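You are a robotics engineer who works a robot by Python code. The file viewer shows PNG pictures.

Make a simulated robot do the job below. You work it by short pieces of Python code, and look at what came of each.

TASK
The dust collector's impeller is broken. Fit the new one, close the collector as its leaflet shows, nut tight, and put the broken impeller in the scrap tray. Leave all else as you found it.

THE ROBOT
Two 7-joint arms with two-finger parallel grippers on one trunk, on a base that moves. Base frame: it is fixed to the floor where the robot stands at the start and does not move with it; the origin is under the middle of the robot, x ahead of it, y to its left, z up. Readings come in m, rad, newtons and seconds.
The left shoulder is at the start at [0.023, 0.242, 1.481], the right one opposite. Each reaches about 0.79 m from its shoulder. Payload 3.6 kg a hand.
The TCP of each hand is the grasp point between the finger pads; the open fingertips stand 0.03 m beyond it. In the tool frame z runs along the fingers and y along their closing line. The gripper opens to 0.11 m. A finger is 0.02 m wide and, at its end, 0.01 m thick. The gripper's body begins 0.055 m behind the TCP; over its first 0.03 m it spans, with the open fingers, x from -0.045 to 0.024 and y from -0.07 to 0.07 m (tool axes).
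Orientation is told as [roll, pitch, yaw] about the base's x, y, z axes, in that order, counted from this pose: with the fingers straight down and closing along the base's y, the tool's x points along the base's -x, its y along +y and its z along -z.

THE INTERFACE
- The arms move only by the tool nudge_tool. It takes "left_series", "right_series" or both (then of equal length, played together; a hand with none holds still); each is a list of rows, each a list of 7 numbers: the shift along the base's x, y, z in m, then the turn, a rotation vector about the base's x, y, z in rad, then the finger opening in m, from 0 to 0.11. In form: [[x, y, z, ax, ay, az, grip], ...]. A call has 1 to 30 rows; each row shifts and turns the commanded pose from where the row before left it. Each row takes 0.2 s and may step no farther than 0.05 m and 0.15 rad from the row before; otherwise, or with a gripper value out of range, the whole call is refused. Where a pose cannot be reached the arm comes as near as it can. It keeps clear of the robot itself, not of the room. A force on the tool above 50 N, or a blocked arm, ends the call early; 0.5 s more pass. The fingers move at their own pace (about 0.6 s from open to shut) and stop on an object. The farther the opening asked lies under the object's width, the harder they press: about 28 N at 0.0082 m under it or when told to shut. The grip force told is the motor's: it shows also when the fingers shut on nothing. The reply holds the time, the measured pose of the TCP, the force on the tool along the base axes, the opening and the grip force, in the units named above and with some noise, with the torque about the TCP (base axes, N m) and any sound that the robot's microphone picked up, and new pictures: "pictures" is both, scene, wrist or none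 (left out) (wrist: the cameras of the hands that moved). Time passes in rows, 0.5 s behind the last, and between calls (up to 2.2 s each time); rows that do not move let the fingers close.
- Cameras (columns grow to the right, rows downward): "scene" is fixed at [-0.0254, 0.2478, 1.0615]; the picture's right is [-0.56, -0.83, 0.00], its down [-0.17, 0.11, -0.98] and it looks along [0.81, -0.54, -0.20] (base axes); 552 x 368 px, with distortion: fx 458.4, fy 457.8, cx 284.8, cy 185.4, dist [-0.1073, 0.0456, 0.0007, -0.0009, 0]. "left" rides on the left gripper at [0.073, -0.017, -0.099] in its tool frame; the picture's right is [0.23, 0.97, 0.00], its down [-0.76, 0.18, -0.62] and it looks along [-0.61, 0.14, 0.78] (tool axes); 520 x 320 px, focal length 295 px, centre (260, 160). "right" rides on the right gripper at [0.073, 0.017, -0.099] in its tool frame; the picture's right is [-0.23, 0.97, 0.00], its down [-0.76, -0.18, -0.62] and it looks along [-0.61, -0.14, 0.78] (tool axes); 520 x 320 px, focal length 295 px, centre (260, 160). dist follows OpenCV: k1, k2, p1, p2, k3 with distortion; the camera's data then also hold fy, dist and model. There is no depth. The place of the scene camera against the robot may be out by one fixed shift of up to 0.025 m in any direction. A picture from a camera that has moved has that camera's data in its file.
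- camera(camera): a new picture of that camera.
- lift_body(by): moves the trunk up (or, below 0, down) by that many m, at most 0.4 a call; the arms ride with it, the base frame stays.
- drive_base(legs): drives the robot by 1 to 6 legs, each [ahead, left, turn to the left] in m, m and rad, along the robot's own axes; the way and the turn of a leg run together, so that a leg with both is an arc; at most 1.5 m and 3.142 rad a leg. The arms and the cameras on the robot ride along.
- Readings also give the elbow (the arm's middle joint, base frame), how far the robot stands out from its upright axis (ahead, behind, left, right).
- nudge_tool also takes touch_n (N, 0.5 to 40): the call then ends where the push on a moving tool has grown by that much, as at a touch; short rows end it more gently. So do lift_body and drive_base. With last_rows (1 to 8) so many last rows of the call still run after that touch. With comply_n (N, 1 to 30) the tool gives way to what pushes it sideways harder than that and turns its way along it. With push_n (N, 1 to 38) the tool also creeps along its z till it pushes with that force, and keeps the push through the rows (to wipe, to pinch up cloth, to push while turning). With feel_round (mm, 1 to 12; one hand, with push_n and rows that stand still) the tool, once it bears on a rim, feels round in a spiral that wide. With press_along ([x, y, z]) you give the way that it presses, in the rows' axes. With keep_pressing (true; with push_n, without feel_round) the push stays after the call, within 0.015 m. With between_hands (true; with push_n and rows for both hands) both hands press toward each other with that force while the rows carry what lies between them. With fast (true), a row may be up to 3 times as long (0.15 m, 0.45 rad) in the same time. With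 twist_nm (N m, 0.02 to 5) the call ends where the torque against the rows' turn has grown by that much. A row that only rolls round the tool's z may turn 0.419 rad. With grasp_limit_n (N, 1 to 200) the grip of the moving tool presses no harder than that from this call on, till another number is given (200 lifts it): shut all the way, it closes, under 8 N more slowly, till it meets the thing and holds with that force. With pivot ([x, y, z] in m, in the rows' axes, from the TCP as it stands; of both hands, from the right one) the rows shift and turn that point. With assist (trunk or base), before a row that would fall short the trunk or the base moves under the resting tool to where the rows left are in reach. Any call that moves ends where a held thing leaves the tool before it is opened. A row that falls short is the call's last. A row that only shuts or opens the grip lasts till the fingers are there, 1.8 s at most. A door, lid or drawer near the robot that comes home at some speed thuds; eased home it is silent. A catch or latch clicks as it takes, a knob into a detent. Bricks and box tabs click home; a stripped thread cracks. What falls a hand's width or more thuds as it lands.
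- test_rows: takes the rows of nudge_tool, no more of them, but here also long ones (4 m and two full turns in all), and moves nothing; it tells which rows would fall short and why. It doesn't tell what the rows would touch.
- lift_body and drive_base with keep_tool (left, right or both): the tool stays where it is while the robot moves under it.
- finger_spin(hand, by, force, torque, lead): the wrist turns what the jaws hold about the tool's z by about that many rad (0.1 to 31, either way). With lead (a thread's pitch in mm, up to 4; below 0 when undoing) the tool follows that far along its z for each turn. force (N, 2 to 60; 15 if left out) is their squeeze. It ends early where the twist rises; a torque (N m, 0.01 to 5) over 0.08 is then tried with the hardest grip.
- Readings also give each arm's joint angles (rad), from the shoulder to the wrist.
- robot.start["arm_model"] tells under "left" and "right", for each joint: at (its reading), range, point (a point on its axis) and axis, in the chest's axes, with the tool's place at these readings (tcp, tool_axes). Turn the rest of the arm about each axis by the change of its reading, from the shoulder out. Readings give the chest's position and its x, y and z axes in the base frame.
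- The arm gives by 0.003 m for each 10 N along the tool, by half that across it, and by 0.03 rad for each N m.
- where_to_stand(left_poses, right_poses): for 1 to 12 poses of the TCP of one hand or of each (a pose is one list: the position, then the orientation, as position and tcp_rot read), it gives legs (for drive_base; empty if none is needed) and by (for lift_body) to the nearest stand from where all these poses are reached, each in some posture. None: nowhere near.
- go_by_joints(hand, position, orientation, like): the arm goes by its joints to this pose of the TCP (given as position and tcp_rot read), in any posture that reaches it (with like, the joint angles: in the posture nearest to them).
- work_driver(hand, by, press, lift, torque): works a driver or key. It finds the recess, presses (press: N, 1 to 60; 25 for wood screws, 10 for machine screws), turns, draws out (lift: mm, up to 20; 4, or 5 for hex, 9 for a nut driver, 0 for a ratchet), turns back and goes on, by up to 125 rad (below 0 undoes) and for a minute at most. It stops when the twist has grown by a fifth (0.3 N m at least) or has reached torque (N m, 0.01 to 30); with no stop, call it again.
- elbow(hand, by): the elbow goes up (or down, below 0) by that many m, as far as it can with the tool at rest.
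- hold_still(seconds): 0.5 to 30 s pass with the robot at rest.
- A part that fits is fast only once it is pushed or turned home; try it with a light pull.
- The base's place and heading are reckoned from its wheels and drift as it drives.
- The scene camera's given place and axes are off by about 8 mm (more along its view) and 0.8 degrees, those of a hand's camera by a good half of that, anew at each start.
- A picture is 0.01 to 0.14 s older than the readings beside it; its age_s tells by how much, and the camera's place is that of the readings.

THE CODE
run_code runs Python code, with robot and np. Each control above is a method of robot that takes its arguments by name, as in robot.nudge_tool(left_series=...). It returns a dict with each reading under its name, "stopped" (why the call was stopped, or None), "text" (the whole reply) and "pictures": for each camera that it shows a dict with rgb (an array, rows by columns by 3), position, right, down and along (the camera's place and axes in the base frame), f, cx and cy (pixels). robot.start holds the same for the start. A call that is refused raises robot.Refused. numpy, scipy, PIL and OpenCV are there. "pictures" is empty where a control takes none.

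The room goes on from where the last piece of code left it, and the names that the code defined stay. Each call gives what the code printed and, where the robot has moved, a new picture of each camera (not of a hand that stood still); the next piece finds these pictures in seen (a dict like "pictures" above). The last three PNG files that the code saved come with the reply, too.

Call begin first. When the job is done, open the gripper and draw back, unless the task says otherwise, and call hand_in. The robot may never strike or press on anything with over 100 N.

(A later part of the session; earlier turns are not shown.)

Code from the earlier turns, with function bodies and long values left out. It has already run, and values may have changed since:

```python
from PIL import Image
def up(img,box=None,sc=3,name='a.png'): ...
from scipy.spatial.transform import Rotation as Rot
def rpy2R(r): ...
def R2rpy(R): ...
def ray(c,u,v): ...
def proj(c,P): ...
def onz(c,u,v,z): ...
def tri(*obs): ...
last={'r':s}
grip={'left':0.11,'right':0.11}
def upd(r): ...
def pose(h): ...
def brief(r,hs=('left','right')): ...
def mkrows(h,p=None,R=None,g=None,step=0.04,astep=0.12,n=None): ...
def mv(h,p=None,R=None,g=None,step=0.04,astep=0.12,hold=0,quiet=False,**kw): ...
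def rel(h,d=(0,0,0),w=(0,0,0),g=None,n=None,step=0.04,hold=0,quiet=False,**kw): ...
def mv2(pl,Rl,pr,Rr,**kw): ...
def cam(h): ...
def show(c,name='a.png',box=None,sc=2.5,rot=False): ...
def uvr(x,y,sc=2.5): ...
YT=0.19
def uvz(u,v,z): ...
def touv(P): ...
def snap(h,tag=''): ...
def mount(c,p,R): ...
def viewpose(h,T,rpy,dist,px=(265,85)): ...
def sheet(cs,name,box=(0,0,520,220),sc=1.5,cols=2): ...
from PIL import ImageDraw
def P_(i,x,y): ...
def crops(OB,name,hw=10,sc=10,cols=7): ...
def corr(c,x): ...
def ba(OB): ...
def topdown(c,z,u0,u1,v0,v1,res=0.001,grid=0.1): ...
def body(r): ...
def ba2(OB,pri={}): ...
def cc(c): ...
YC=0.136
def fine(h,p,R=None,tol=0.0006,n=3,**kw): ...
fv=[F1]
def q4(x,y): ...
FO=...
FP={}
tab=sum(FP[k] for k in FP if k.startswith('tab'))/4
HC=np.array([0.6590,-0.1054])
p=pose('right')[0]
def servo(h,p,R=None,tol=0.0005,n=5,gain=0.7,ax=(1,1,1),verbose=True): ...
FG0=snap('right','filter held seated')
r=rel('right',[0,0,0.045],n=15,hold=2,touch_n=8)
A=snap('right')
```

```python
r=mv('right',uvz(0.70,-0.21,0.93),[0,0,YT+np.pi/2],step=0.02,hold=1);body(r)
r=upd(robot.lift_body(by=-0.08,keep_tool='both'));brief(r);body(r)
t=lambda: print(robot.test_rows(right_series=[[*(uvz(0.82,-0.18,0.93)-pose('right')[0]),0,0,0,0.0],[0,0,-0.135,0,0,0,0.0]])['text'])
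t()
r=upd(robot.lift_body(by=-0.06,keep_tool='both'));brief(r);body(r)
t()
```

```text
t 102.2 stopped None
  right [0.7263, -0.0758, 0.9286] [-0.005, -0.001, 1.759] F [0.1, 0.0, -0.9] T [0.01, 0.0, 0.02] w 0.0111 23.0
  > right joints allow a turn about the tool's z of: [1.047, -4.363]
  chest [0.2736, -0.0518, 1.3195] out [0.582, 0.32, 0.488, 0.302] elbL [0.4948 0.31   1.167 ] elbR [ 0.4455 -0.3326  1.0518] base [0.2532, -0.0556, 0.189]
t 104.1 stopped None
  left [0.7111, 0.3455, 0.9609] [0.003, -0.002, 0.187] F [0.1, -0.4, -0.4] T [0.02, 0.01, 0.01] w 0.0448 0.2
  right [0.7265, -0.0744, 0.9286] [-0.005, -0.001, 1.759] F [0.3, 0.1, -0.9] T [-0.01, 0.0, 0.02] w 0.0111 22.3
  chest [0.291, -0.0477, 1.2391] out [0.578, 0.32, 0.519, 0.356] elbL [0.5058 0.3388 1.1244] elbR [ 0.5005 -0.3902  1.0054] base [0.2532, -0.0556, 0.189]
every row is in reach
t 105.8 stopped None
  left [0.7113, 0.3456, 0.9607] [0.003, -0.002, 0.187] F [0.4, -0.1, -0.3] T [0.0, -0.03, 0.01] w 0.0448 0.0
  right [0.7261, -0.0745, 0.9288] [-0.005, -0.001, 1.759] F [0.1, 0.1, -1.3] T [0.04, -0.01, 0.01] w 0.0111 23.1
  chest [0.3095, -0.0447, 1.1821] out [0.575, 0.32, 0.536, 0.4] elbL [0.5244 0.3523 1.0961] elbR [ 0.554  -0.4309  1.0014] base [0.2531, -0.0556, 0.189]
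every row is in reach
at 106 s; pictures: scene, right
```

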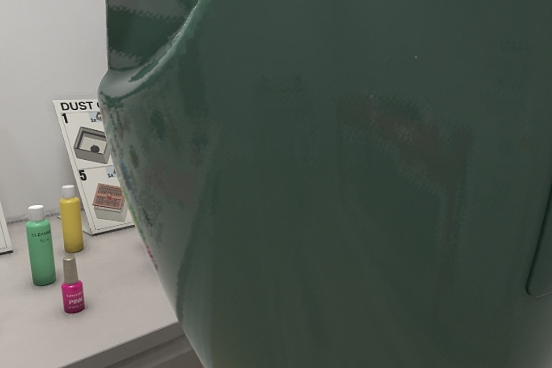

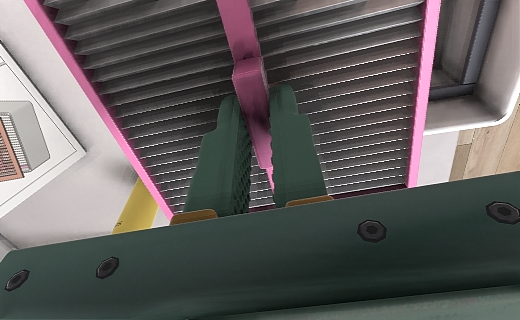

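```python
r=mv('right',uvz(0.82,-0.183,0.93),[0,0,YT+np.pi/2],step=0.02,hold=1);body(r)
A=snap('right')
r=mv('right',uvz(0.82,-0.183,0.83),[0,0,YT+np.pi/2],step=0.01,touch_n=3);body(r)
A2=snap('right')
sheet([A,A2],'a.png')
```

```text
t 107.7 stopped None
  right [0.8428, -0.0254, 0.9281] [0.002, -0.002, 1.759] F [0.1, 0.9, -0.8] T [-0.01, 0.02, 0.0] w 0.0111 22.6
  > right joints allow a turn about the tool's z of: [2.443, -4.189]
  chest [0.3093, -0.0448, 1.1805] out [0.64, 0.32, 0.536, 0.307] elbL [0.5249 0.3569 1.0937] elbR [ 0.5902 -0.3308  1.0296] base [0.2532, -0.0556, 0.189]
t 112.0 stopped None
  right [0.8387, -0.0243, 0.8311] [0.002, -0.002, 1.759] F [0.0, -0.2, -1.8] T [-0.03, 0.02, -0.03] w 0.0111 22.7
  > right joints allow a turn about the tool's z of: [2.094, -4.363]
  chest [0.3095, -0.044, 1.18] out [0.635, 0.32, 0.536, 0.302] elbL [0.5249 0.3569 1.0937] elbR [ 0.5517 -0.2893  0.983 ] base [0.2532, -0.0556, 0.189]
at 112 s; pictures: scene, right, a.png
```

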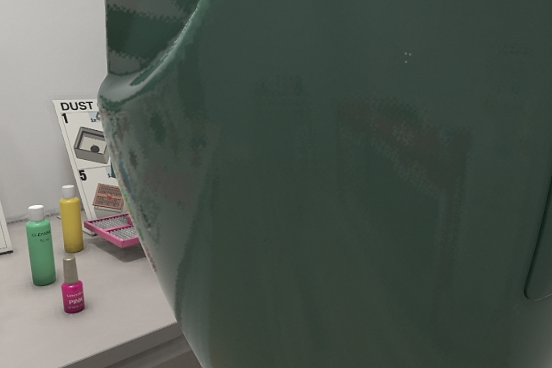

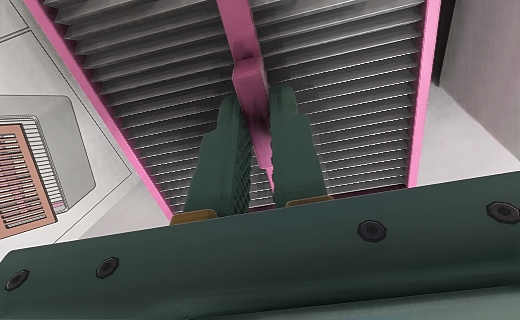

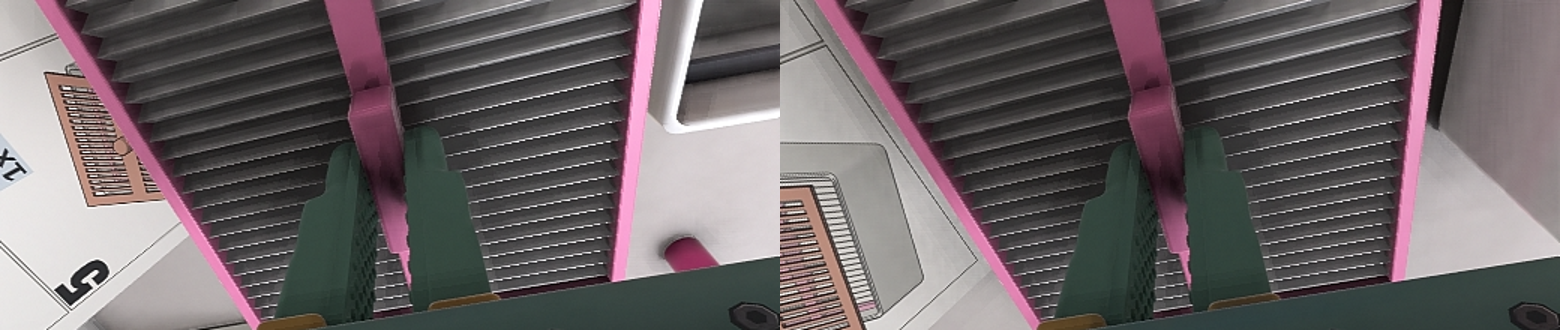

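```python
r=rel('right',[0,0,-0.045],n=22,touch_n=2.5);body(r)
if r['stopped']:
    r=rel('right',[0,0,-0.0005],hold=2)
    FILT_PUT=pose('right')
    r=rel('right',g=0.035,hold=1)
    r=rel('right',[0,0,0.14],step=0.03,hold=1);body(r)
    FA=snap('right','filter on table')
```

```text
t 115.9 stopped stopped in row 17 (right hand): the force on the tool changed by as much as was asked; the commanded pose now lies on the row's line, as far along as the tool got
  right [0.8381, -0.0238, 0.803] [0.002, 0.0, 1.759] F [-0.7, 1.1, -0.7] T [0.02, -0.01, 0.03] w 0.0111 23.4
  > right joints allow a turn about the tool's z of: [1.92, -4.363]
  > stopped in row 17 (right hand): the force on the tool changed by as much as was asked; the commanded pose now lies on the row's line, as far along as the tool got
  chest [0.3095, -0.0442, 1.1799] out [0.634, 0.32, 0.536, 0.303] elbL [0.5249 0.3569 1.0937] elbR [ 0.5452 -0.2836  0.9724] base [0.2532, -0.0556, 0.189]
t 116.5 stopped None
  right [0.8379, -0.024, 0.8027] [0.0, -0.002, 1.759] F [0.6, -0.5, 1.1] T [0.01, -0.11, 0.0] w 0.0111 22.7
  > right joints allow a turn about the tool's z of: [1.92, -4.363]
t 117.3 stopped None
  right [0.8364, -0.0246, 0.8019] [0.0, 0.0, 1.759] F [1.2, -1.7, 2.4] T [-0.04, -0.05, 0.01] w 0.0349 0.1
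  > right joints allow a turn about the tool's z of: [1.92, -4.363]
t 118.8 stopped None
  right [0.8366, -0.0243, 0.9407] [0.0, 0.0, 1.759] F [0.7, 0.6, -0.1] T [0.0, 0.04, -0.02] w 0.0353 0.1
  > right joints allow a turn about the tool's z of: [2.094, -4.189]
  chest [0.3092, -0.0438, 1.1802] out [0.635, 0.32, 0.536, 0.304] elbL [0.5249 0.3569 1.0937] elbR [ 0.588  -0.3225  1.0248] base [0.2532, -0.0556, 0.189]
at 119 s; pictures: scene, right
```

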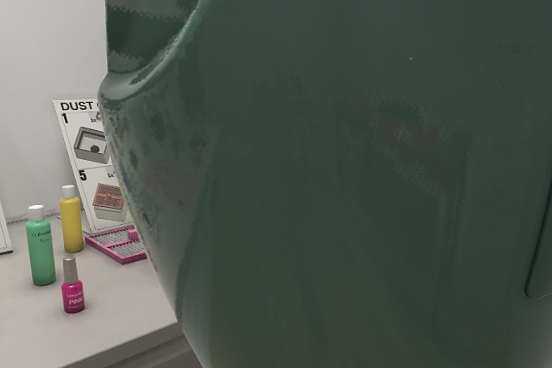

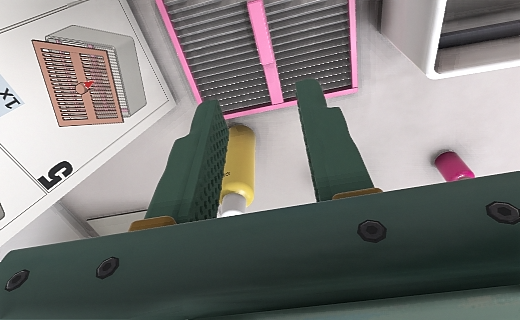

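```python
r=mv('right',uvz(0.72,-0.25,0.97),[0,0,YT+np.pi/2],g=0.08,hold=1);body(r)
r=upd(robot.lift_body(by=0.09,keep_tool='both'));brief(r);body(r)
C=np.array([*HC,0.80]);iv=[]
for yaw,dist in [(np.pi/2,0.27),(0.4,0.27),(2.9,0.27)]:
    rpy=[0,0,YC+yaw];p=viewpose('right',C,rpy,dist,(260,70))
    r=mv('right',p,rpy,hold=1);body(r);iv.append(snap('right'))
for c,n in zip(iv,'abc'): show(c,n+'.png',(140,0,380,170),5)
```

```text
t 120.0 stopped None
  right [0.777, -0.0849, 0.963] [-0.001, -0.001, 1.759] F [-0.8, 0.2, -1.1] T [0.02, 0.01, 0.01] w 0.08 0.2
  > right hand out of reach, approached as far as the arm can: row 3 (row 3: joint 5, 6 at its end (1 is at the shoulder); short by 0.005 m and 0.0 rad)
  > right joints allow a turn about the tool's z of: [1.745, -4.189]
  chest [0.3095, -0.0436, 1.1802] out [0.575, 0.32, 0.536, 0.402] elbL [0.5249 0.3569 1.0937] elbR [ 0.5778 -0.4292  1.0324] base [0.2532, -0.0556, 0.189]
t 122.0 stopped None
  left [0.7119, 0.3444, 0.96] [0.003, -0.002, 0.187] F [0.7, 0.0, -0.4] T [-0.04, 0.03, 0.0] w 0.0448 0.0
  right [0.7786, -0.0851, 0.963] [0.001, -0.001, 1.759] F [0.6, 0.4, -0.1] T [-0.04, -0.01, -0.03] w 0.08 0.1
  chest [0.2851, -0.0492, 1.2675] out [0.58, 0.32, 0.509, 0.367] elbL [0.5052 0.3317 1.1385] elbR [ 0.5255 -0.3965  1.0662] base [0.2532, -0.0556, 0.189]
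t 123.5 stopped None
  right [0.6573, -0.124, 0.9489] [-0.002, 0.004, 1.709] F [0.3, 0.4, 1.1] T [-0.01, 0.01, -0.03] w 0.08 0.0
  > right joints allow a turn about the tool's z of: [1.571, -4.538]
  chest [0.2831, -0.0493, 1.2688] out [0.58, 0.32, 0.508, 0.426] elbL [0.5022 0.3271 1.1379] elbR [ 0.4586 -0.4562  1.0286] base [0.2532, -0.0556, 0.189]
t 125.8 stopped None
  right [0.6371, -0.1147, 0.9503] [-0.003, -0.004, 0.536] F [0.5, 0.4, -0.1] T [-0.02, 0.0, 0.01] w 0.08 0.0
  > right joints allow a turn about the tool's z of: [0.349, -5.76]
  chest [0.2828, -0.0494, 1.2688] out [0.58, 0.32, 0.508, 0.422] elbL [0.5022 0.3271 1.1379] elbR [ 0.4526 -0.4495  1.0226] base [0.2532, -0.0556, 0.189]
t 130.4 stopped None
  right [0.6809, -0.1133, 0.9518] [0.0, -0.001, 3.038] F [-0.8, 0.8, -0.3] T [0.0, 0.01, 0.0] w 0.08 0.0
  > right joints allow a turn about the tool's z of: [2.967, -3.142]
  chest [0.2849, -0.0495, 1.2692] out [0.58, 0.32, 0.508, 0.427] elbL [0.5023 0.3285 1.1367] elbR [ 0.4781 -0.4553  1.046 ] base [0.2532, -0.0556, 0.189]
at 130 s; pictures: scene, right, a.png, b.png, c.png
```

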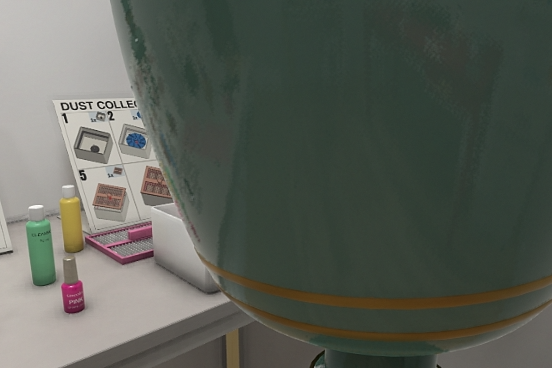

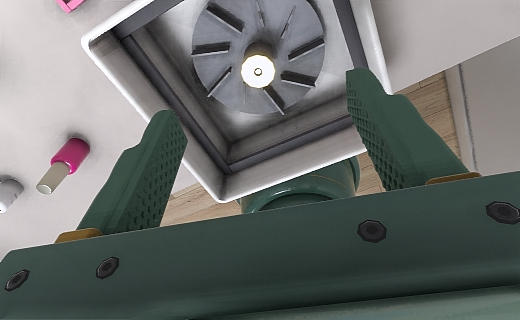

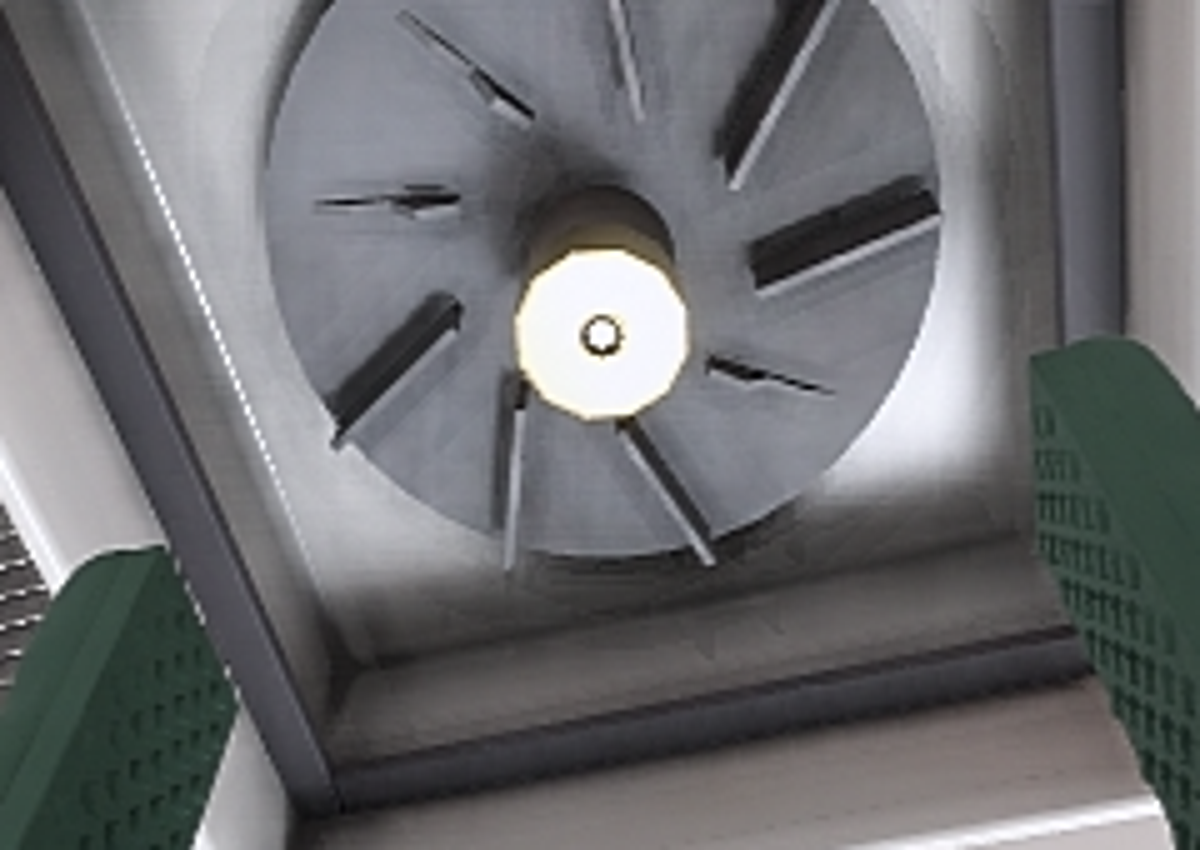

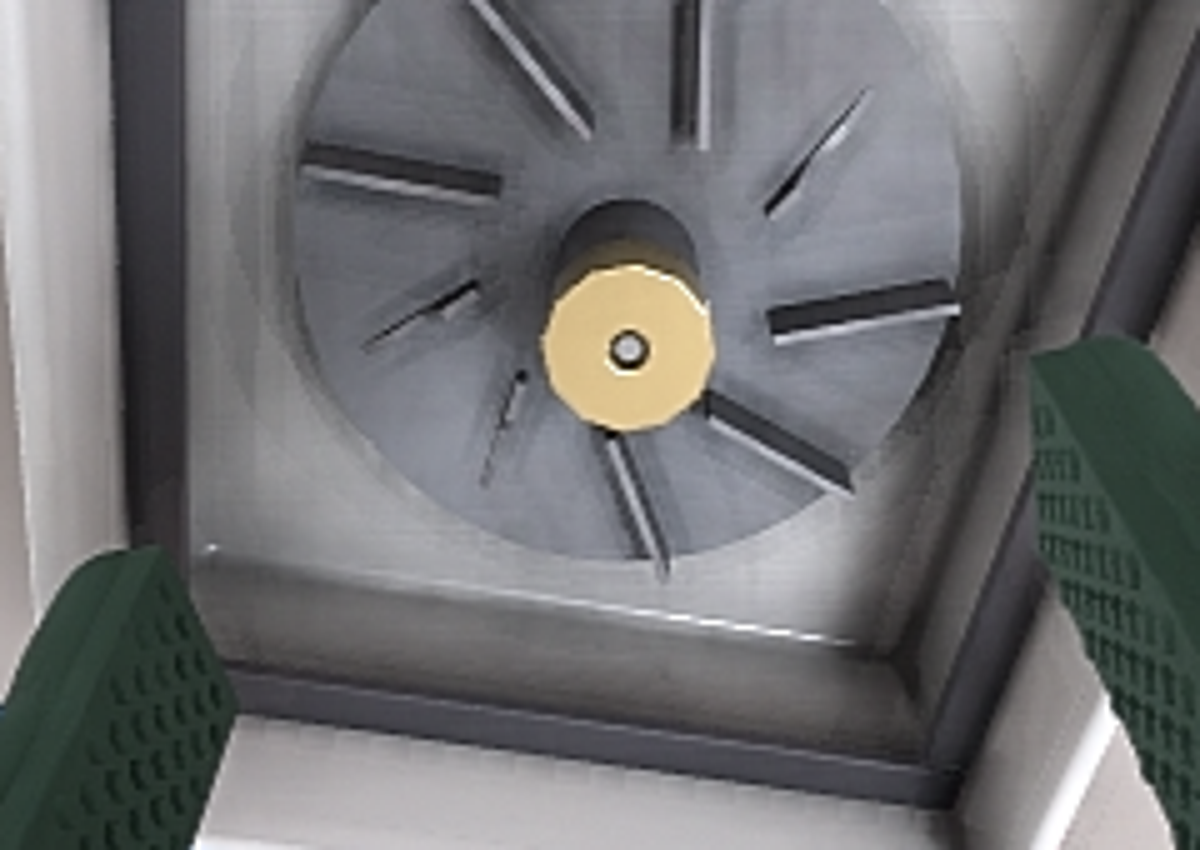

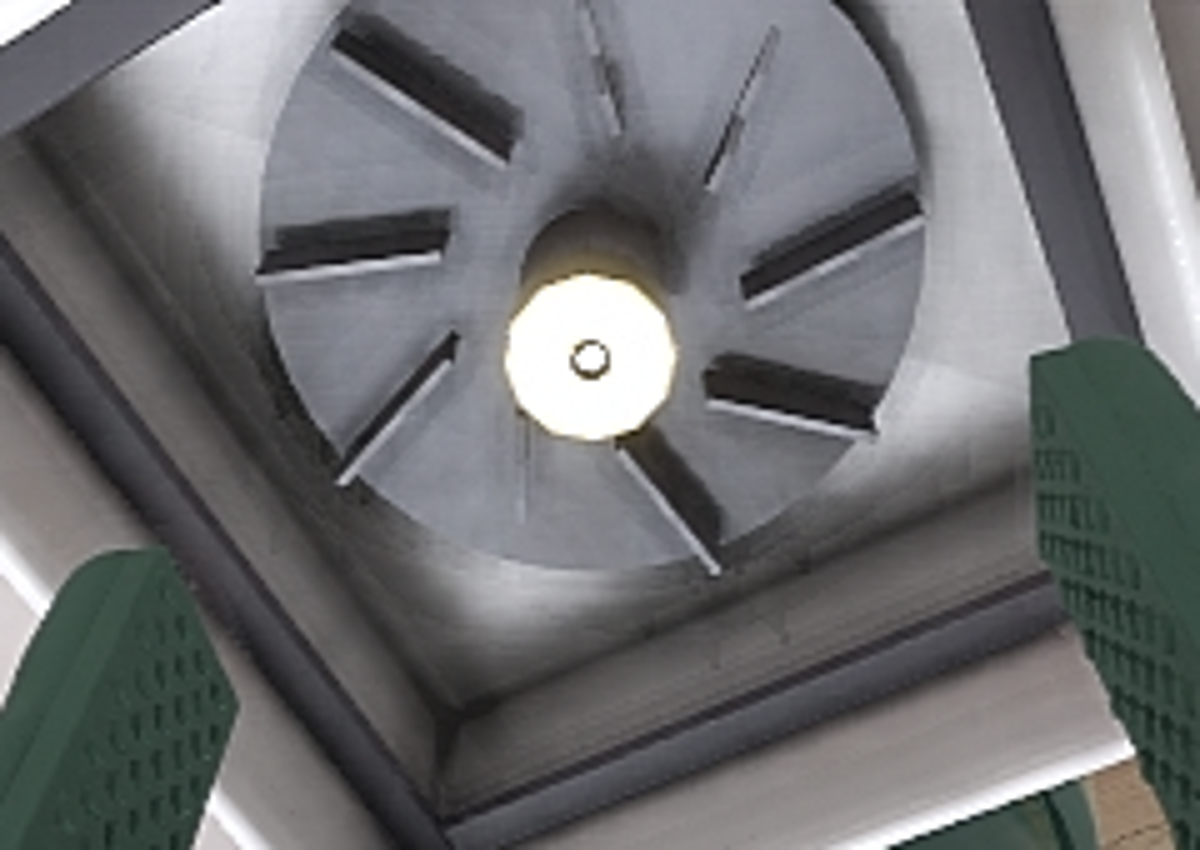

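```python
def q5(x,y): return (140+x/5,y/5)
IO={'shaft':[(0,602,335),(1,629,349),(2,590,359)],
 'bladeA_out':[(0,941,211),(1,302,168),(2,716,576)],
 'bladeB_out':[(0,510,571),(1,855,493),(2,258,282)],
 'bladeC_out':[(0,713,565),(1,665,578),(2,341,486)],
}
for n,o in IO.items():
    P,e=tri(*[(cc(iv[i]),*q5(x,y)) for i,x,y in o]);print(n,P,e)
    for a in range(3):
        for b in range(a+1,3):
            print('    ',a,b,tri(*[(cc(iv[i]),*q5(x,y)) for i,x,y in (o[a],o[b])]))
SH,_=tri(*[(cc(iv[i]),*q5(x,y)) for i,x,y in IO['shaft']])
for i,(a,b) in enumerate([((514,335),(691,335)),((541,349),(717,349)),((504,359),(677,359))]):
    print('nut dia',np.linalg.norm(onz(cc(iv[i]),*q5(*a),SH[2])-onz(cc(iv[i]),*q5(*b),SH[2])))
print('hole',np.linalg.norm(onz(cc(iv[1]),*q5(609,349),SH[2])-onz(cc(iv[1]),*q5(650,349),SH[2])),'shaft',np.linalg.norm(onz(cc(iv[1]),*q5(616,349),SH[2])-onz(cc(iv[1]),*q5(643,349),SH[2])))
# overlay circles
def circ(c,cen,rad,z,n=60):
    a=np.linspace(0,2*np.pi,n);return proj(c,np.stack([cen[0]+rad*np.cos(a),cen[1]+rad*np.sin(a),z+0*a],1))
def overlay(c,circs,name,box,sc):
    im=Image.fromarray(c['rgb']).crop(box);im=im.resize((int(im.width*sc),int(im.height*sc)),Image.BICUBIC);d=ImageDraw.Draw(im)
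    for cen,rad,z,col in circs:
        p=(circ(cc(c),cen,rad,z)-box[:2])*sc
        for q in p: d.ellipse([q[0]-1,q[1]-1,q[0]+1,q[1]+1],fill=col)
    if name: im.save(name)
    return im
z=SH[2]
overlay(iv[1],[(SH,0.014,z,'red'),(SH,0.014,z-0.014,'lime'),(SH,0.012,z-0.04,'cyan'),(SH,0.06,z-0.04,'cyan')],'a.png',(140,0,380,170),5)
```

```text
shaft [ 0.659  -0.1052  0.8128] [0.0004, 0.0004, 0.0]
     0 1 (array([ 0.6591, -0.1051,  0.8127]), [0.0004, 0.0004])
     0 2 (array([ 0.6588, -0.1052,  0.8121]), [0.0001, 0.0001])
     1 2 (array([ 0.6591, -0.1051,  0.8131]), [0.0002, 0.0002])
bladeA_out [ 0.6288 -0.1365  0.8637] [0.0131, 0.0184, 0.0223]
     0 1 (array([ 0.6206, -0.1492,  0.8993]), [0.0025, 0.0025])
     0 2 (array([ 0.6008, -0.1113,  0.7886]), [0.0011, 0.0011])
     1 2 (array([ 0.6362, -0.1367,  0.86  ]), [0.0191, 0.0191])
bladeB_out [ 0.682  -0.0522  0.79  ] [0.0005, 0.0002, 0.0004]
     0 1 (array([ 0.6819, -0.052 ,  0.7901]), [0.0003, 0.0003])
     0 2 (array([ 0.6821, -0.0526,  0.7909]), [0.0004, 0.0004])
     1 2 (array([ 0.682 , -0.0522,  0.7894]), [0.0002, 0.0002])
bladeC_out [ 0.662  -0.0879  0.8649] [0.0178, 0.0113, 0.0166]
     0 1 (array([ 0.6473, -0.1077,  0.9001]), [0.0039, 0.0039])
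     0 2 (array([ 0.6425, -0.0494,  0.7898]), [0.0001, 0.0001])
     1 2 (array([ 0.6726, -0.0861,  0.864 ]), [0.0103, 0.0103])
nut dia 0.028316678302362806
nut dia 0.02847902743519587
nut dia 0.027951265265452087
hole 0.006634283086188957 shaft 0.004368918101824062
at 130 s; pictures: a.png
```

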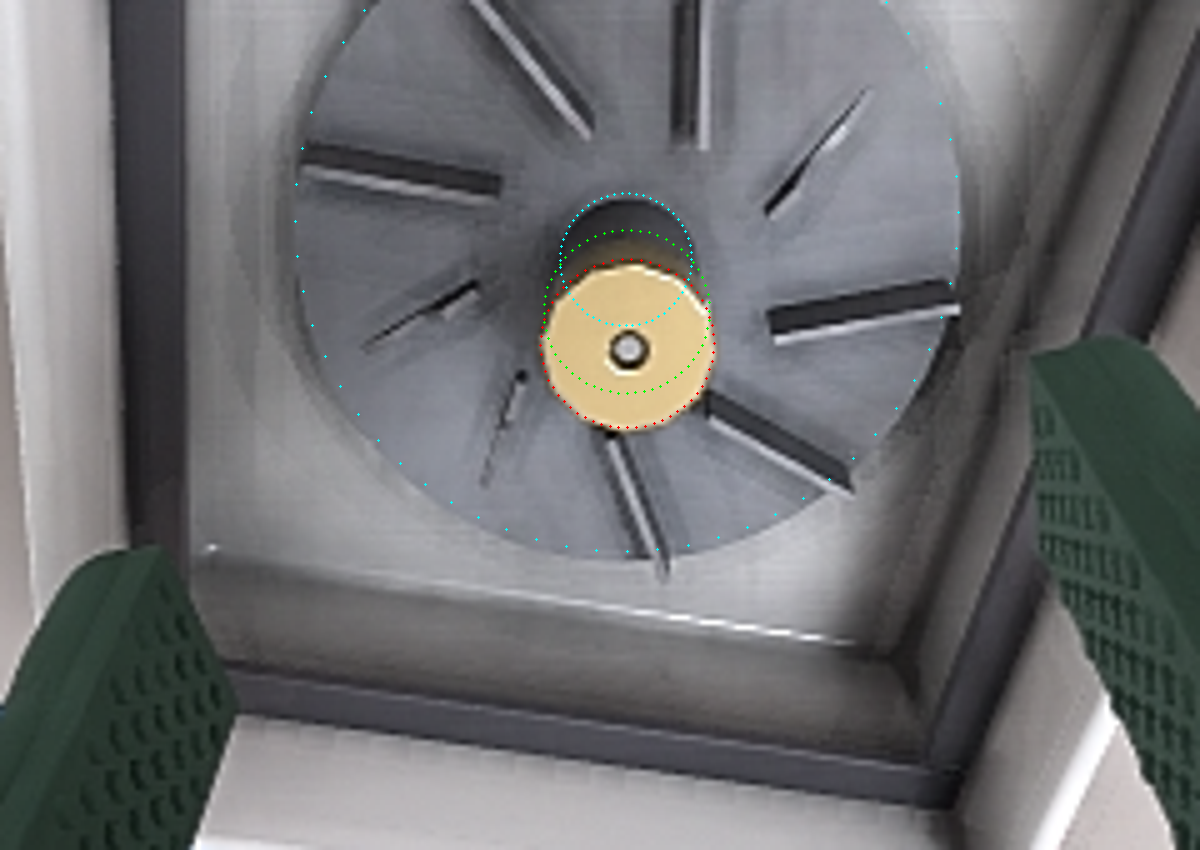

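```python
YN=YC+np.pi/2
r=mv('right',[SH[0],SH[1],0.93],[0,0,YN],g=0.012,hold=1,quiet=True)
r=mv('right',[SH[0],SH[1],0.86],[0,0,YN],step=0.02,hold=1);body(r)
r=rel('right',[0,0,-0.024],n=24,touch_n=2.5)
A=snap('right');show(A,'a.png',(140,0,380,200),4)
for i in range(3):
    r=upd(robot.hold_still(seconds=0.6));print(r['right_position'],r['right_force'])
```

```text
t 134.8 stopped None
  right [0.6584, -0.1057, 0.8612] [0.0, -0.003, 1.71] F [0.4, 1.1, 0.8] T [0.0, 0.04, 0.01] w 0.0124 0.1
  > right joints allow a turn about the tool's z of: [1.047, -4.538]
  chest [0.2847, -0.0495, 1.2694] out [0.58, 0.32, 0.508, 0.335] elbL [0.5026 0.3282 1.1411] elbR [ 0.3863 -0.3723  0.9717] base [0.2532, -0.0556, 0.189]
t 138.8 stopped stopped in row 18 (right hand): the force on the tool changed by as much as was asked; the commanded pose now lies on the row's line, as far along as the tool got
  right [0.6605, -0.107, 0.8456] [0.0, -0.001, 1.71] F [0.3, -0.7, 2.1] T [-0.02, 0.05, -0.01] w 0.0124 0.0
  > right joints allow a turn about the tool's z of: [0.873, -4.538]
  > stopped in row 18 (right hand): the force on the tool changed by as much as was asked; the commanded pose now lies on the row's line, as far along as the tool got
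[0.6591, -0.1059, 0.8475] [-1.0, -1.2, 0.7]
[0.6591, -0.1059, 0.8475] [-0.6, -0.8, 1.5]
[0.6591, -0.1058, 0.8475] [-0.1, -0.3, 0.5]
at 141 s; pictures: scene, right, a.png
```

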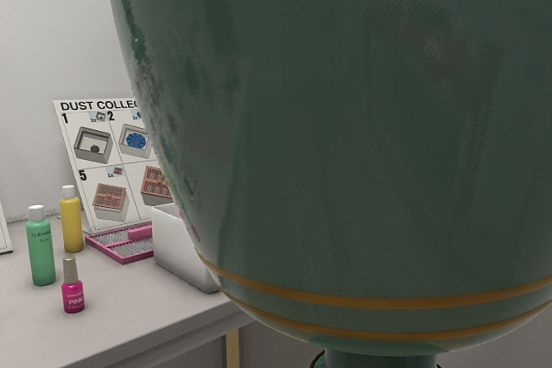

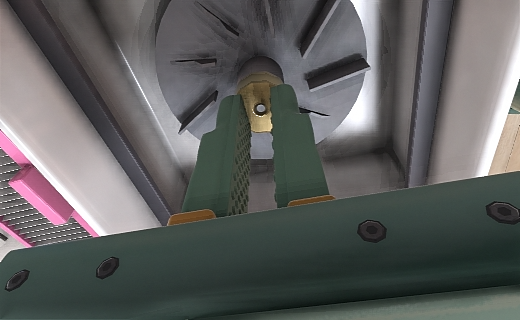

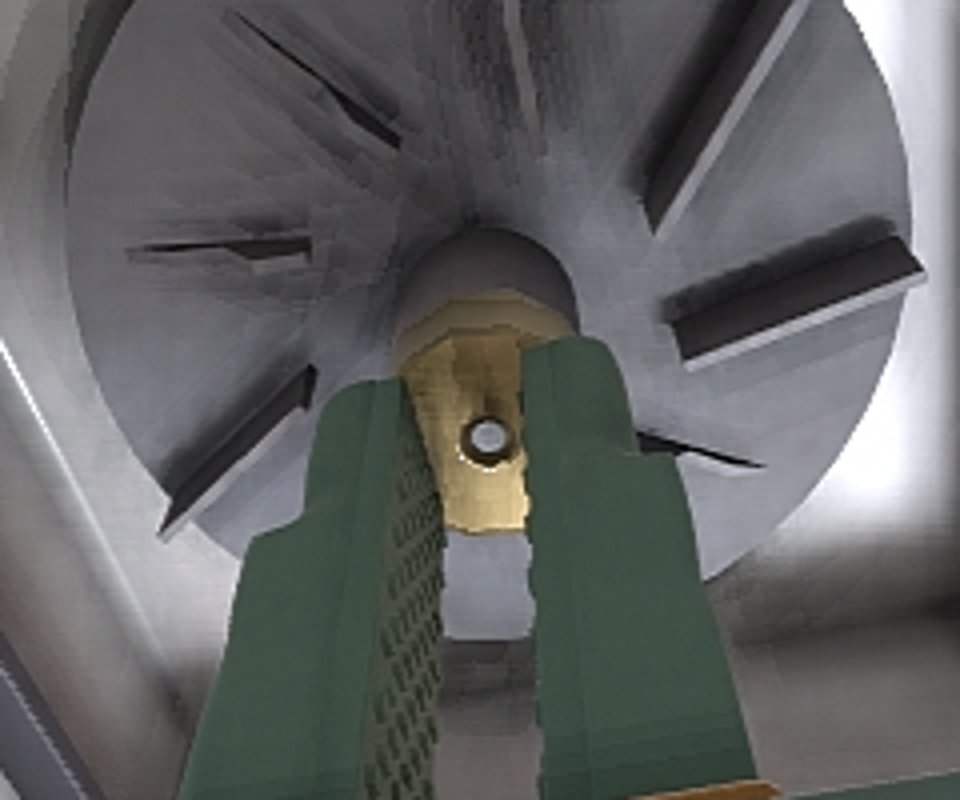

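```python
r=rel('right',[0,0,0.015],g=0.045,hold=2)
for d in [(0,0,0),(0,0,0),(0.0001,0,0),(0.0001,0,0),(0.0001,0,0),(0.0005,0,0),(0.0005,0,0),(0.0005,0,0),(-0.0005,0,0),(-0.0005,0,0),(-0.0005,0,0),(-0.0003,0,0),(0,0,0)]:
    r=rel('right',d,quiet=True);print(d,r['t'],r['right_position'],r['right_tcp_rot'],r['right_joint angles'],r['chest position'])
```

```text
t 141.2 stopped None
  right [0.6601, -0.1041, 0.8615] [0.0, -0.001, 1.712] F [-0.1, -0.4, 0.3] T [0.0, 0.0, -0.01] w 0.0451 0.0
  > right joints allow a turn about the tool's z of: [1.047, -4.538]
(0, 0, 0) 141.6 [0.6591, -0.1048, 0.8618] [0.0, -0.001, 1.71] [0.33, 0.138, -0.513, 1.806, 2.384, 2.538, 1.182] [0.2847, -0.0495, 1.2694]
(0, 0, 0) 141.9 [0.6591, -0.1049, 0.8618] [0.0, -0.001, 1.71] [0.33, 0.138, -0.513, 1.806, 2.384, 2.538, 1.182] [0.2847, -0.0495, 1.2694]
(0.0001, 0, 0) 142.2 [0.6591, -0.1049, 0.8618] [0.0, -0.001, 1.71] [0.33, 0.138, -0.513, 1.806, 2.384, 2.538, 1.182] [0.2847, -0.0495, 1.2694]
(0.0001, 0, 0) 142.7 [0.6594, -0.1053, 0.8619] [0.0, -0.001, 1.71] [0.328, 0.14, -0.511, 1.808, 2.386, 2.536, 1.18] [0.2847, -0.0495, 1.2694]
(0.0001, 0, 0) 143.2 [0.6597, -0.1053, 0.8614] [0.0, -0.001, 1.71] [0.328, 0.138, -0.51, 1.805, 2.386, 2.532, 1.18] [0.2847, -0.0495, 1.2694]
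(0.0005, 0, 0) 143.5 [0.6597, -0.1052, 0.8615] [0.0, -0.001, 1.71] [0.328, 0.138, -0.51, 1.805, 2.386, 2.532, 1.18] [0.2847, -0.0495, 1.2694]
(0.0005, 0, 0) 143.8 [0.6597, -0.1051, 0.8615] [0.0, -0.001, 1.71] [0.328, 0.138, -0.51, 1.805, 2.386, 2.532, 1.18] [0.2847, -0.0495, 1.2694]
(0.0005, 0, 0) 144.5 [0.6603, -0.1041, 0.862] [0.0, -0.001, 1.71] [0.33, 0.138, -0.511, 1.805, 2.386, 2.536, 1.18] [0.2847, -0.0495, 1.2694]
(-0.0005, 0, 0) 144.8 [0.6607, -0.104, 0.8615] [0.0, -0.001, 1.71] [0.33, 0.136, -0.51, 1.803, 2.386, 2.532, 1.18] [0.2847, -0.0495, 1.2694]
(-0.0005, 0, 0) 145.5 [0.6596, -0.1057, 0.8622] [0.0, -0.001, 1.71] [0.326, 0.141, -0.511, 1.812, 2.384, 2.539, 1.18] [0.2847, -0.0495, 1.2694]
(-0.0005, 0, 0) 146.1 [0.6569, -0.106, 0.8617] [0.0, -0.001, 1.71] [0.326, 0.138, -0.511, 1.808, 2.382, 2.536, 1.18] [0.2847, -0.0495, 1.2694]
(-0.0003, 0, 0) 146.6 [0.6595, -0.1069, 0.8607] [0.0, -0.001, 1.71] [0.325, 0.138, -0.508, 1.808, 2.384, 2.532, 1.178] [0.2847, -0.0495, 1.2694]
(0, 0, 0) 146.9 [0.6594, -0.107, 0.8606] [0.0, -0.001, 1.71] [0.325, 0.138, -0.508, 1.808, 2.384, 2.532, 1.178] [0.2847, -0.0494, 1.2694]
at 147 s; pictures: scene, right
```

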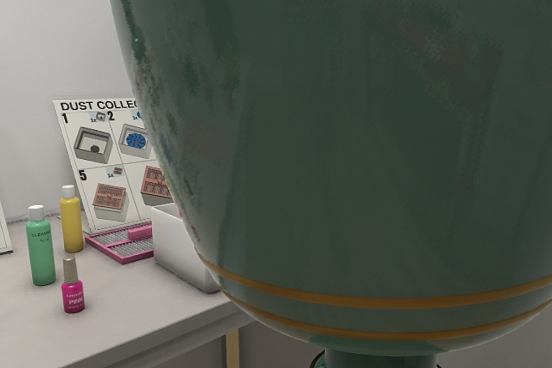

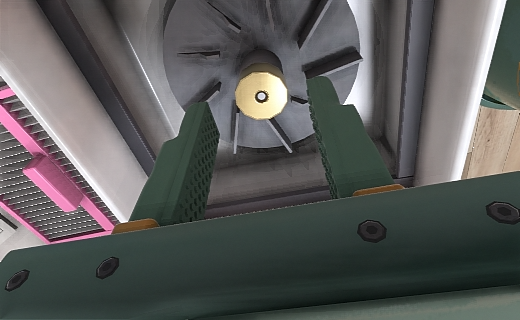

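```python
r=mv('right',[SH[0],SH[1],0.8365],[0,0,YN],g=0.04,step=0.004,touch_n=4)
r=rel('right',hold=2)
r=rel('right',g=0.0,hold=2,grasp_limit_n=200)
N0=snap('right','nut gripped');NUT_GRASP=pose('right');SC0=cam('scene')
for i in range(3):
    r=rel('right',w=(0,0,0.1),n=2,hold=2,twist_nm=0.7)
    if r['stopped']: break
N1=snap('right');sheet([N0,N1],'a.png',(100,0,420,220),2.4)
```

```text
t 148.7 stopped None
  right [0.6581, -0.1027, 0.8377] [0.002, -0.001, 1.71] F [0.4, -0.2, 1.1] T [-0.04, 0.01, 0.0] w 0.0402 0.0
  > right joints allow a turn about the tool's z of: [0.698, -4.538]
t 149.4 stopped None
  right [0.6582, -0.1028, 0.8378] [0.0, -0.001, 1.71] F [0.2, 0.0, 0.7] T [-0.01, -0.01, 0.02] w 0.0402 0.1
  > right joints allow a turn about the tool's z of: [0.698, -4.538]
t 150.4 stopped None
  right [0.6584, -0.1029, 0.8374] [0.002, -0.001, 1.71] F [0.1, 0.0, 0.5] T [-0.02, -0.02, -0.01] w 0.0269 28.1
  > right joints allow a turn about the tool's z of: [0.698, -4.538]
t 151.3 stopped None
  right [0.6582, -0.1029, 0.8374] [0.003, 0.001, 1.805] F [-0.8, 3.2, -0.1] T [0.06, -0.01, -0.07] w 0.0269 27.9
  > right joints allow a turn about the tool's z of: [0.873, -4.538]
t 152.2 stopped None
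  right [0.658, -0.1029, 0.8374] [0.0, 0.001, 1.906] F [0.5, 2.7, 0.9] T [0.05, -0.01, -0.02] w 0.0269 28.1
  > right joints allow a turn about the tool's z of: [0.873, -4.363]
t 153.1 stopped None
  right [0.6579, -0.103, 0.8375] [-0.001, 0.002, 2.009] F [0.8, 2.3, 1.5] T [-0.02, 0.0, 0.02] w 0.0269 28.3
  > right joints allow a turn about the tool's z of: [1.047, -4.363]
at 153 s; pictures: scene, right, a.png
```

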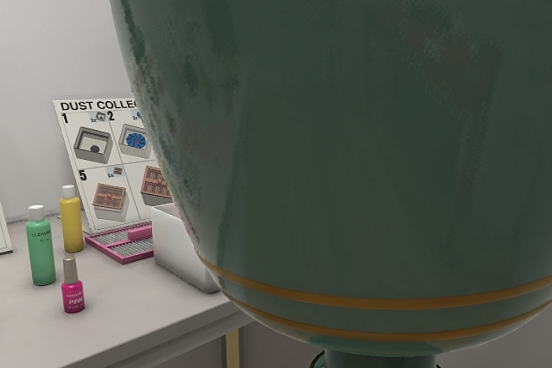

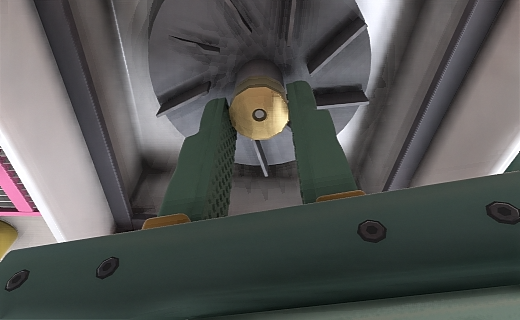

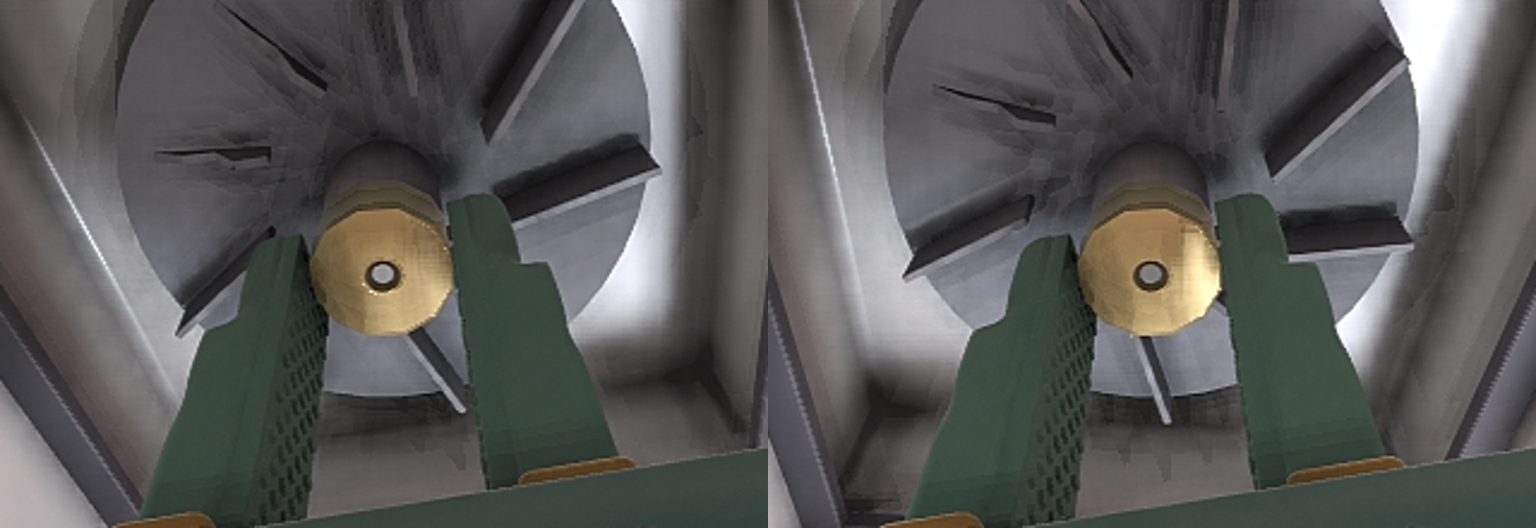

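```python
print(onz(cc(N0),100+382/2.4,274/2.4,0.8128),onz(cc(N1),100+(1150-768)/2.4,274/2.4,0.8128))
r=rel('right',g=0.038,hold=1)
def place(h,p,R=None,tol=0.0008,n=8,ax=(1,1,1),gain=0.5):
    for i in range(n):
        p0,Rc=pose(h);e=(np.array(p)-p0)*np.array(ax)
        w=np.zeros(3) if R is None else Rot.from_matrix((rpy2R(R) if np.shape(R)==(3,) else R)@Rc.T).as_rotvec()
        if np.linalg.norm(e)<tol and np.linalg.norm(w)<0.006: break
        r=rel(h,e*gain,w*gain,hold=3,quiet=True)
        if r['stopped']: print(r['stopped']);break
    r=last['r'];print('   placed',i,r[h+'_position'],r[h+'_tcp_rot'],r[h+'_force'])
place('right',[SH[0],SH[1],0.8365],[0,0,2.0],ax=(1,1,0.6))
r=upd(robot.finger_spin(hand='right',by=-12.0,lead=-1.0,force=20));brief(r,('right',));body(r)
N2=snap('right');show(N2,'a.png',(140,0,380,200),4)
```

```text
[ 0.659  -0.1049  0.8128] [ 0.6588 -0.106   0.8128]
t 153.9 stopped None
  right [0.6568, -0.1042, 0.8362] [-0.001, 0.002, 2.009] F [-1.2, -0.4, -0.4] T [-0.02, 0.02, -0.03] w 0.0381 0.1
  > right joints allow a turn about the tool's z of: [1.047, -4.363]
   placed 5 [0.6592, -0.1057, 0.8368] [0.0, 0.002, 1.999] [-0.2, -0.1, 0.0]
t 215.7 stopped None
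  right [0.6598, -0.1023, 0.8393] [-0.002, 0.004, -1.695] F [-0.6, 0.1, 0.5] T [0.05, -0.01, -0.01] w 0.0427 0.0
  > fingers rolled: -12.008
  > strokes: 5
  chest [0.2848, -0.0495, 1.2693] out [0.58, 0.32, 0.508, 0.381] elbL [0.5028 0.3273 1.1373] elbR [ 0.4104 -0.4153  0.9873] base [0.2532, -0.0556, 0.189]
at 216 s; pictures: scene, right, a.png
```

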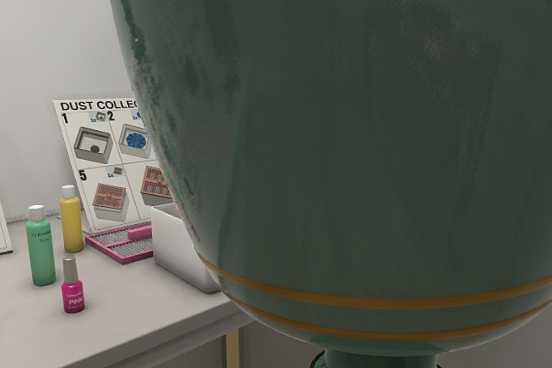

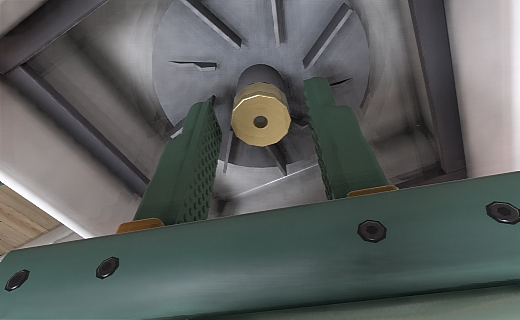

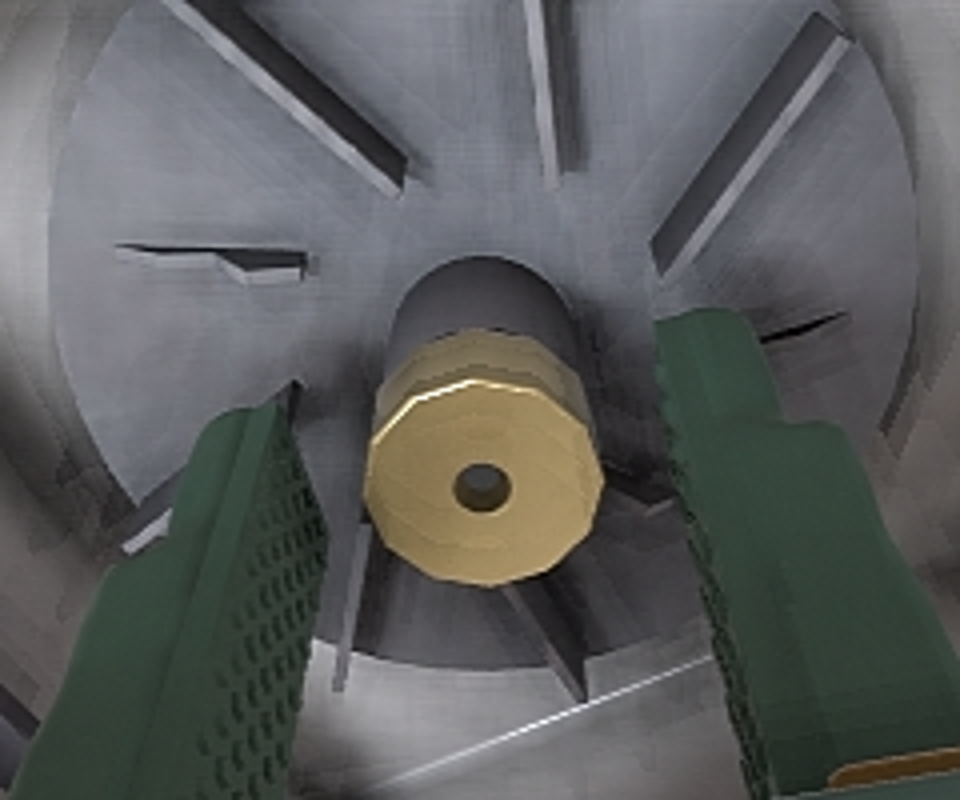

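```python
import time
def z_on_axis(c,u,v,P=None):
    P=SH if P is None else P
    o,d=ray(cc(c),u,v);t=((P[:2]-o[:2])@d[:2])/(d[:2]@d[:2]);return o+t*d
print(z_on_axis(N2,140+483/4,488/4), 'dia@.815',np.linalg.norm(onz(cc(N2),140+363/4,484/4,0.815)-onz(cc(N2),140+606/4,480/4,0.815)))
grip['right']=0.04
place('right',[SH[0],SH[1],0.839],[0,0,-1.695],ax=(1,1,0.6))
t0=time.time()
r=upd(robot.finger_spin(hand='right',by=-25.0,lead=-1.0,force=20));brief(r,('right',));body(r);print(time.time()-t0)
N3=snap('right');show(N3,'a.png',(140,0,380,200),4)
```

```text
[ 0.6593 -0.1053  0.8154] dia@.815 0.027919915805530337
   placed 2 [0.6585, -0.1056, 0.8396] [-0.003, 0.003, -1.692] [-0.1, 0.2, -0.3]
t 284.3 stopped None
  right [0.6594, -0.1029, 0.8415] [0.005, 0.0, -0.267] F [0.1, -0.7, 0.4] T [0.05, 0.02, -0.01] w 0.0399 0.1
  > fingers rolled: -9.774
  > strokes: 6
  chest [0.2849, -0.0495, 1.2688] out [0.58, 0.32, 0.509, 0.4] elbL [0.5032 0.3269 1.1382] elbR [ 0.4237 -0.4292  0.9952] base [0.2532, -0.0556, 0.189]
73.60043454170227
at 284 s; pictures: scene, right, a.png
```

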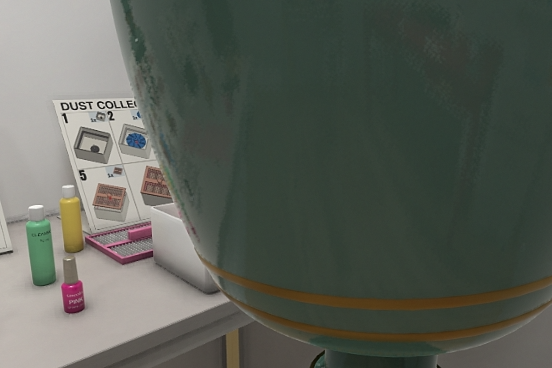

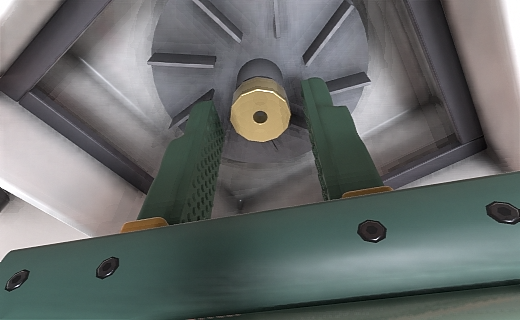

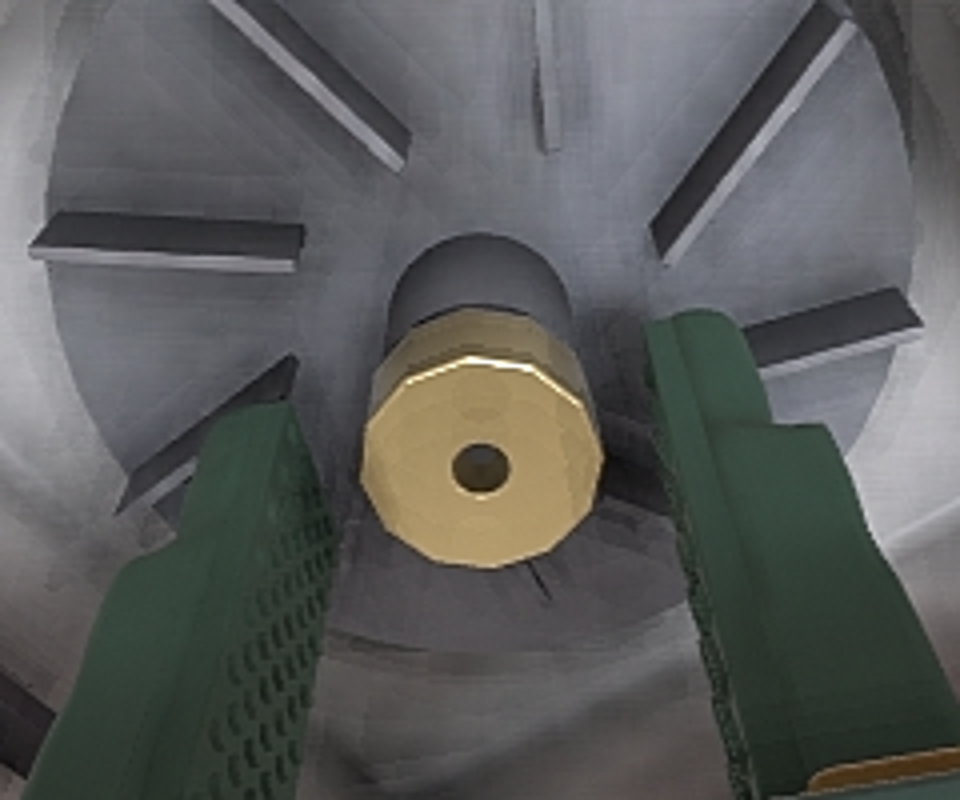

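```python
print(z_on_axis(N3,140+481/4,468/4))
def yaw_unwrapped():
    y=last['r']['right_tcp_rot'][2];return y if y>0.5 else y+2*np.pi
def roll_to(y):
    d=y-yaw_unwrapped()
    if abs(d)>0.02: return rel('right',w=(0,0,d),n=int(np.ceil(abs(d)/0.25)),hold=1,quiet=True)
grip['right']=0.04
for k in range(2):
    z=pose('right')[0][2]
    roll_to(1.7);place('right',[SH[0],SH[1],z],[0,0,1.7],ax=(1,1,0.6))
    r=upd(robot.finger_spin(hand='right',by=-25.0,lead=-1.0,force=20));brief(r,('right',))
    if r['right_grip_width']<0.03: grip['right']=0.0;break
N4=snap('right');show(N4,'a.png',(140,0,380,200),4)
```

```text
[ 0.6595 -0.1044  0.8155]
   placed 7 [0.6586, -0.1055, 0.8412] [0.002, 0.004, 1.702] [0.6, -0.6, 0.3]
t 350.8 stopped it has come off its thread and is still held
  right [0.6583, -0.1045, 0.8497] [-0.001, 0.005, -0.381] F [-0.5, 0.3, -0.7] T [0.0, -0.02, 0.0] w 0.0256 14.4
  > fingers rolled: -11.537
  > strokes: 6
  > stopped: it has come off its thread and is still held
at 351 s; pictures: scene, right, a.png
```

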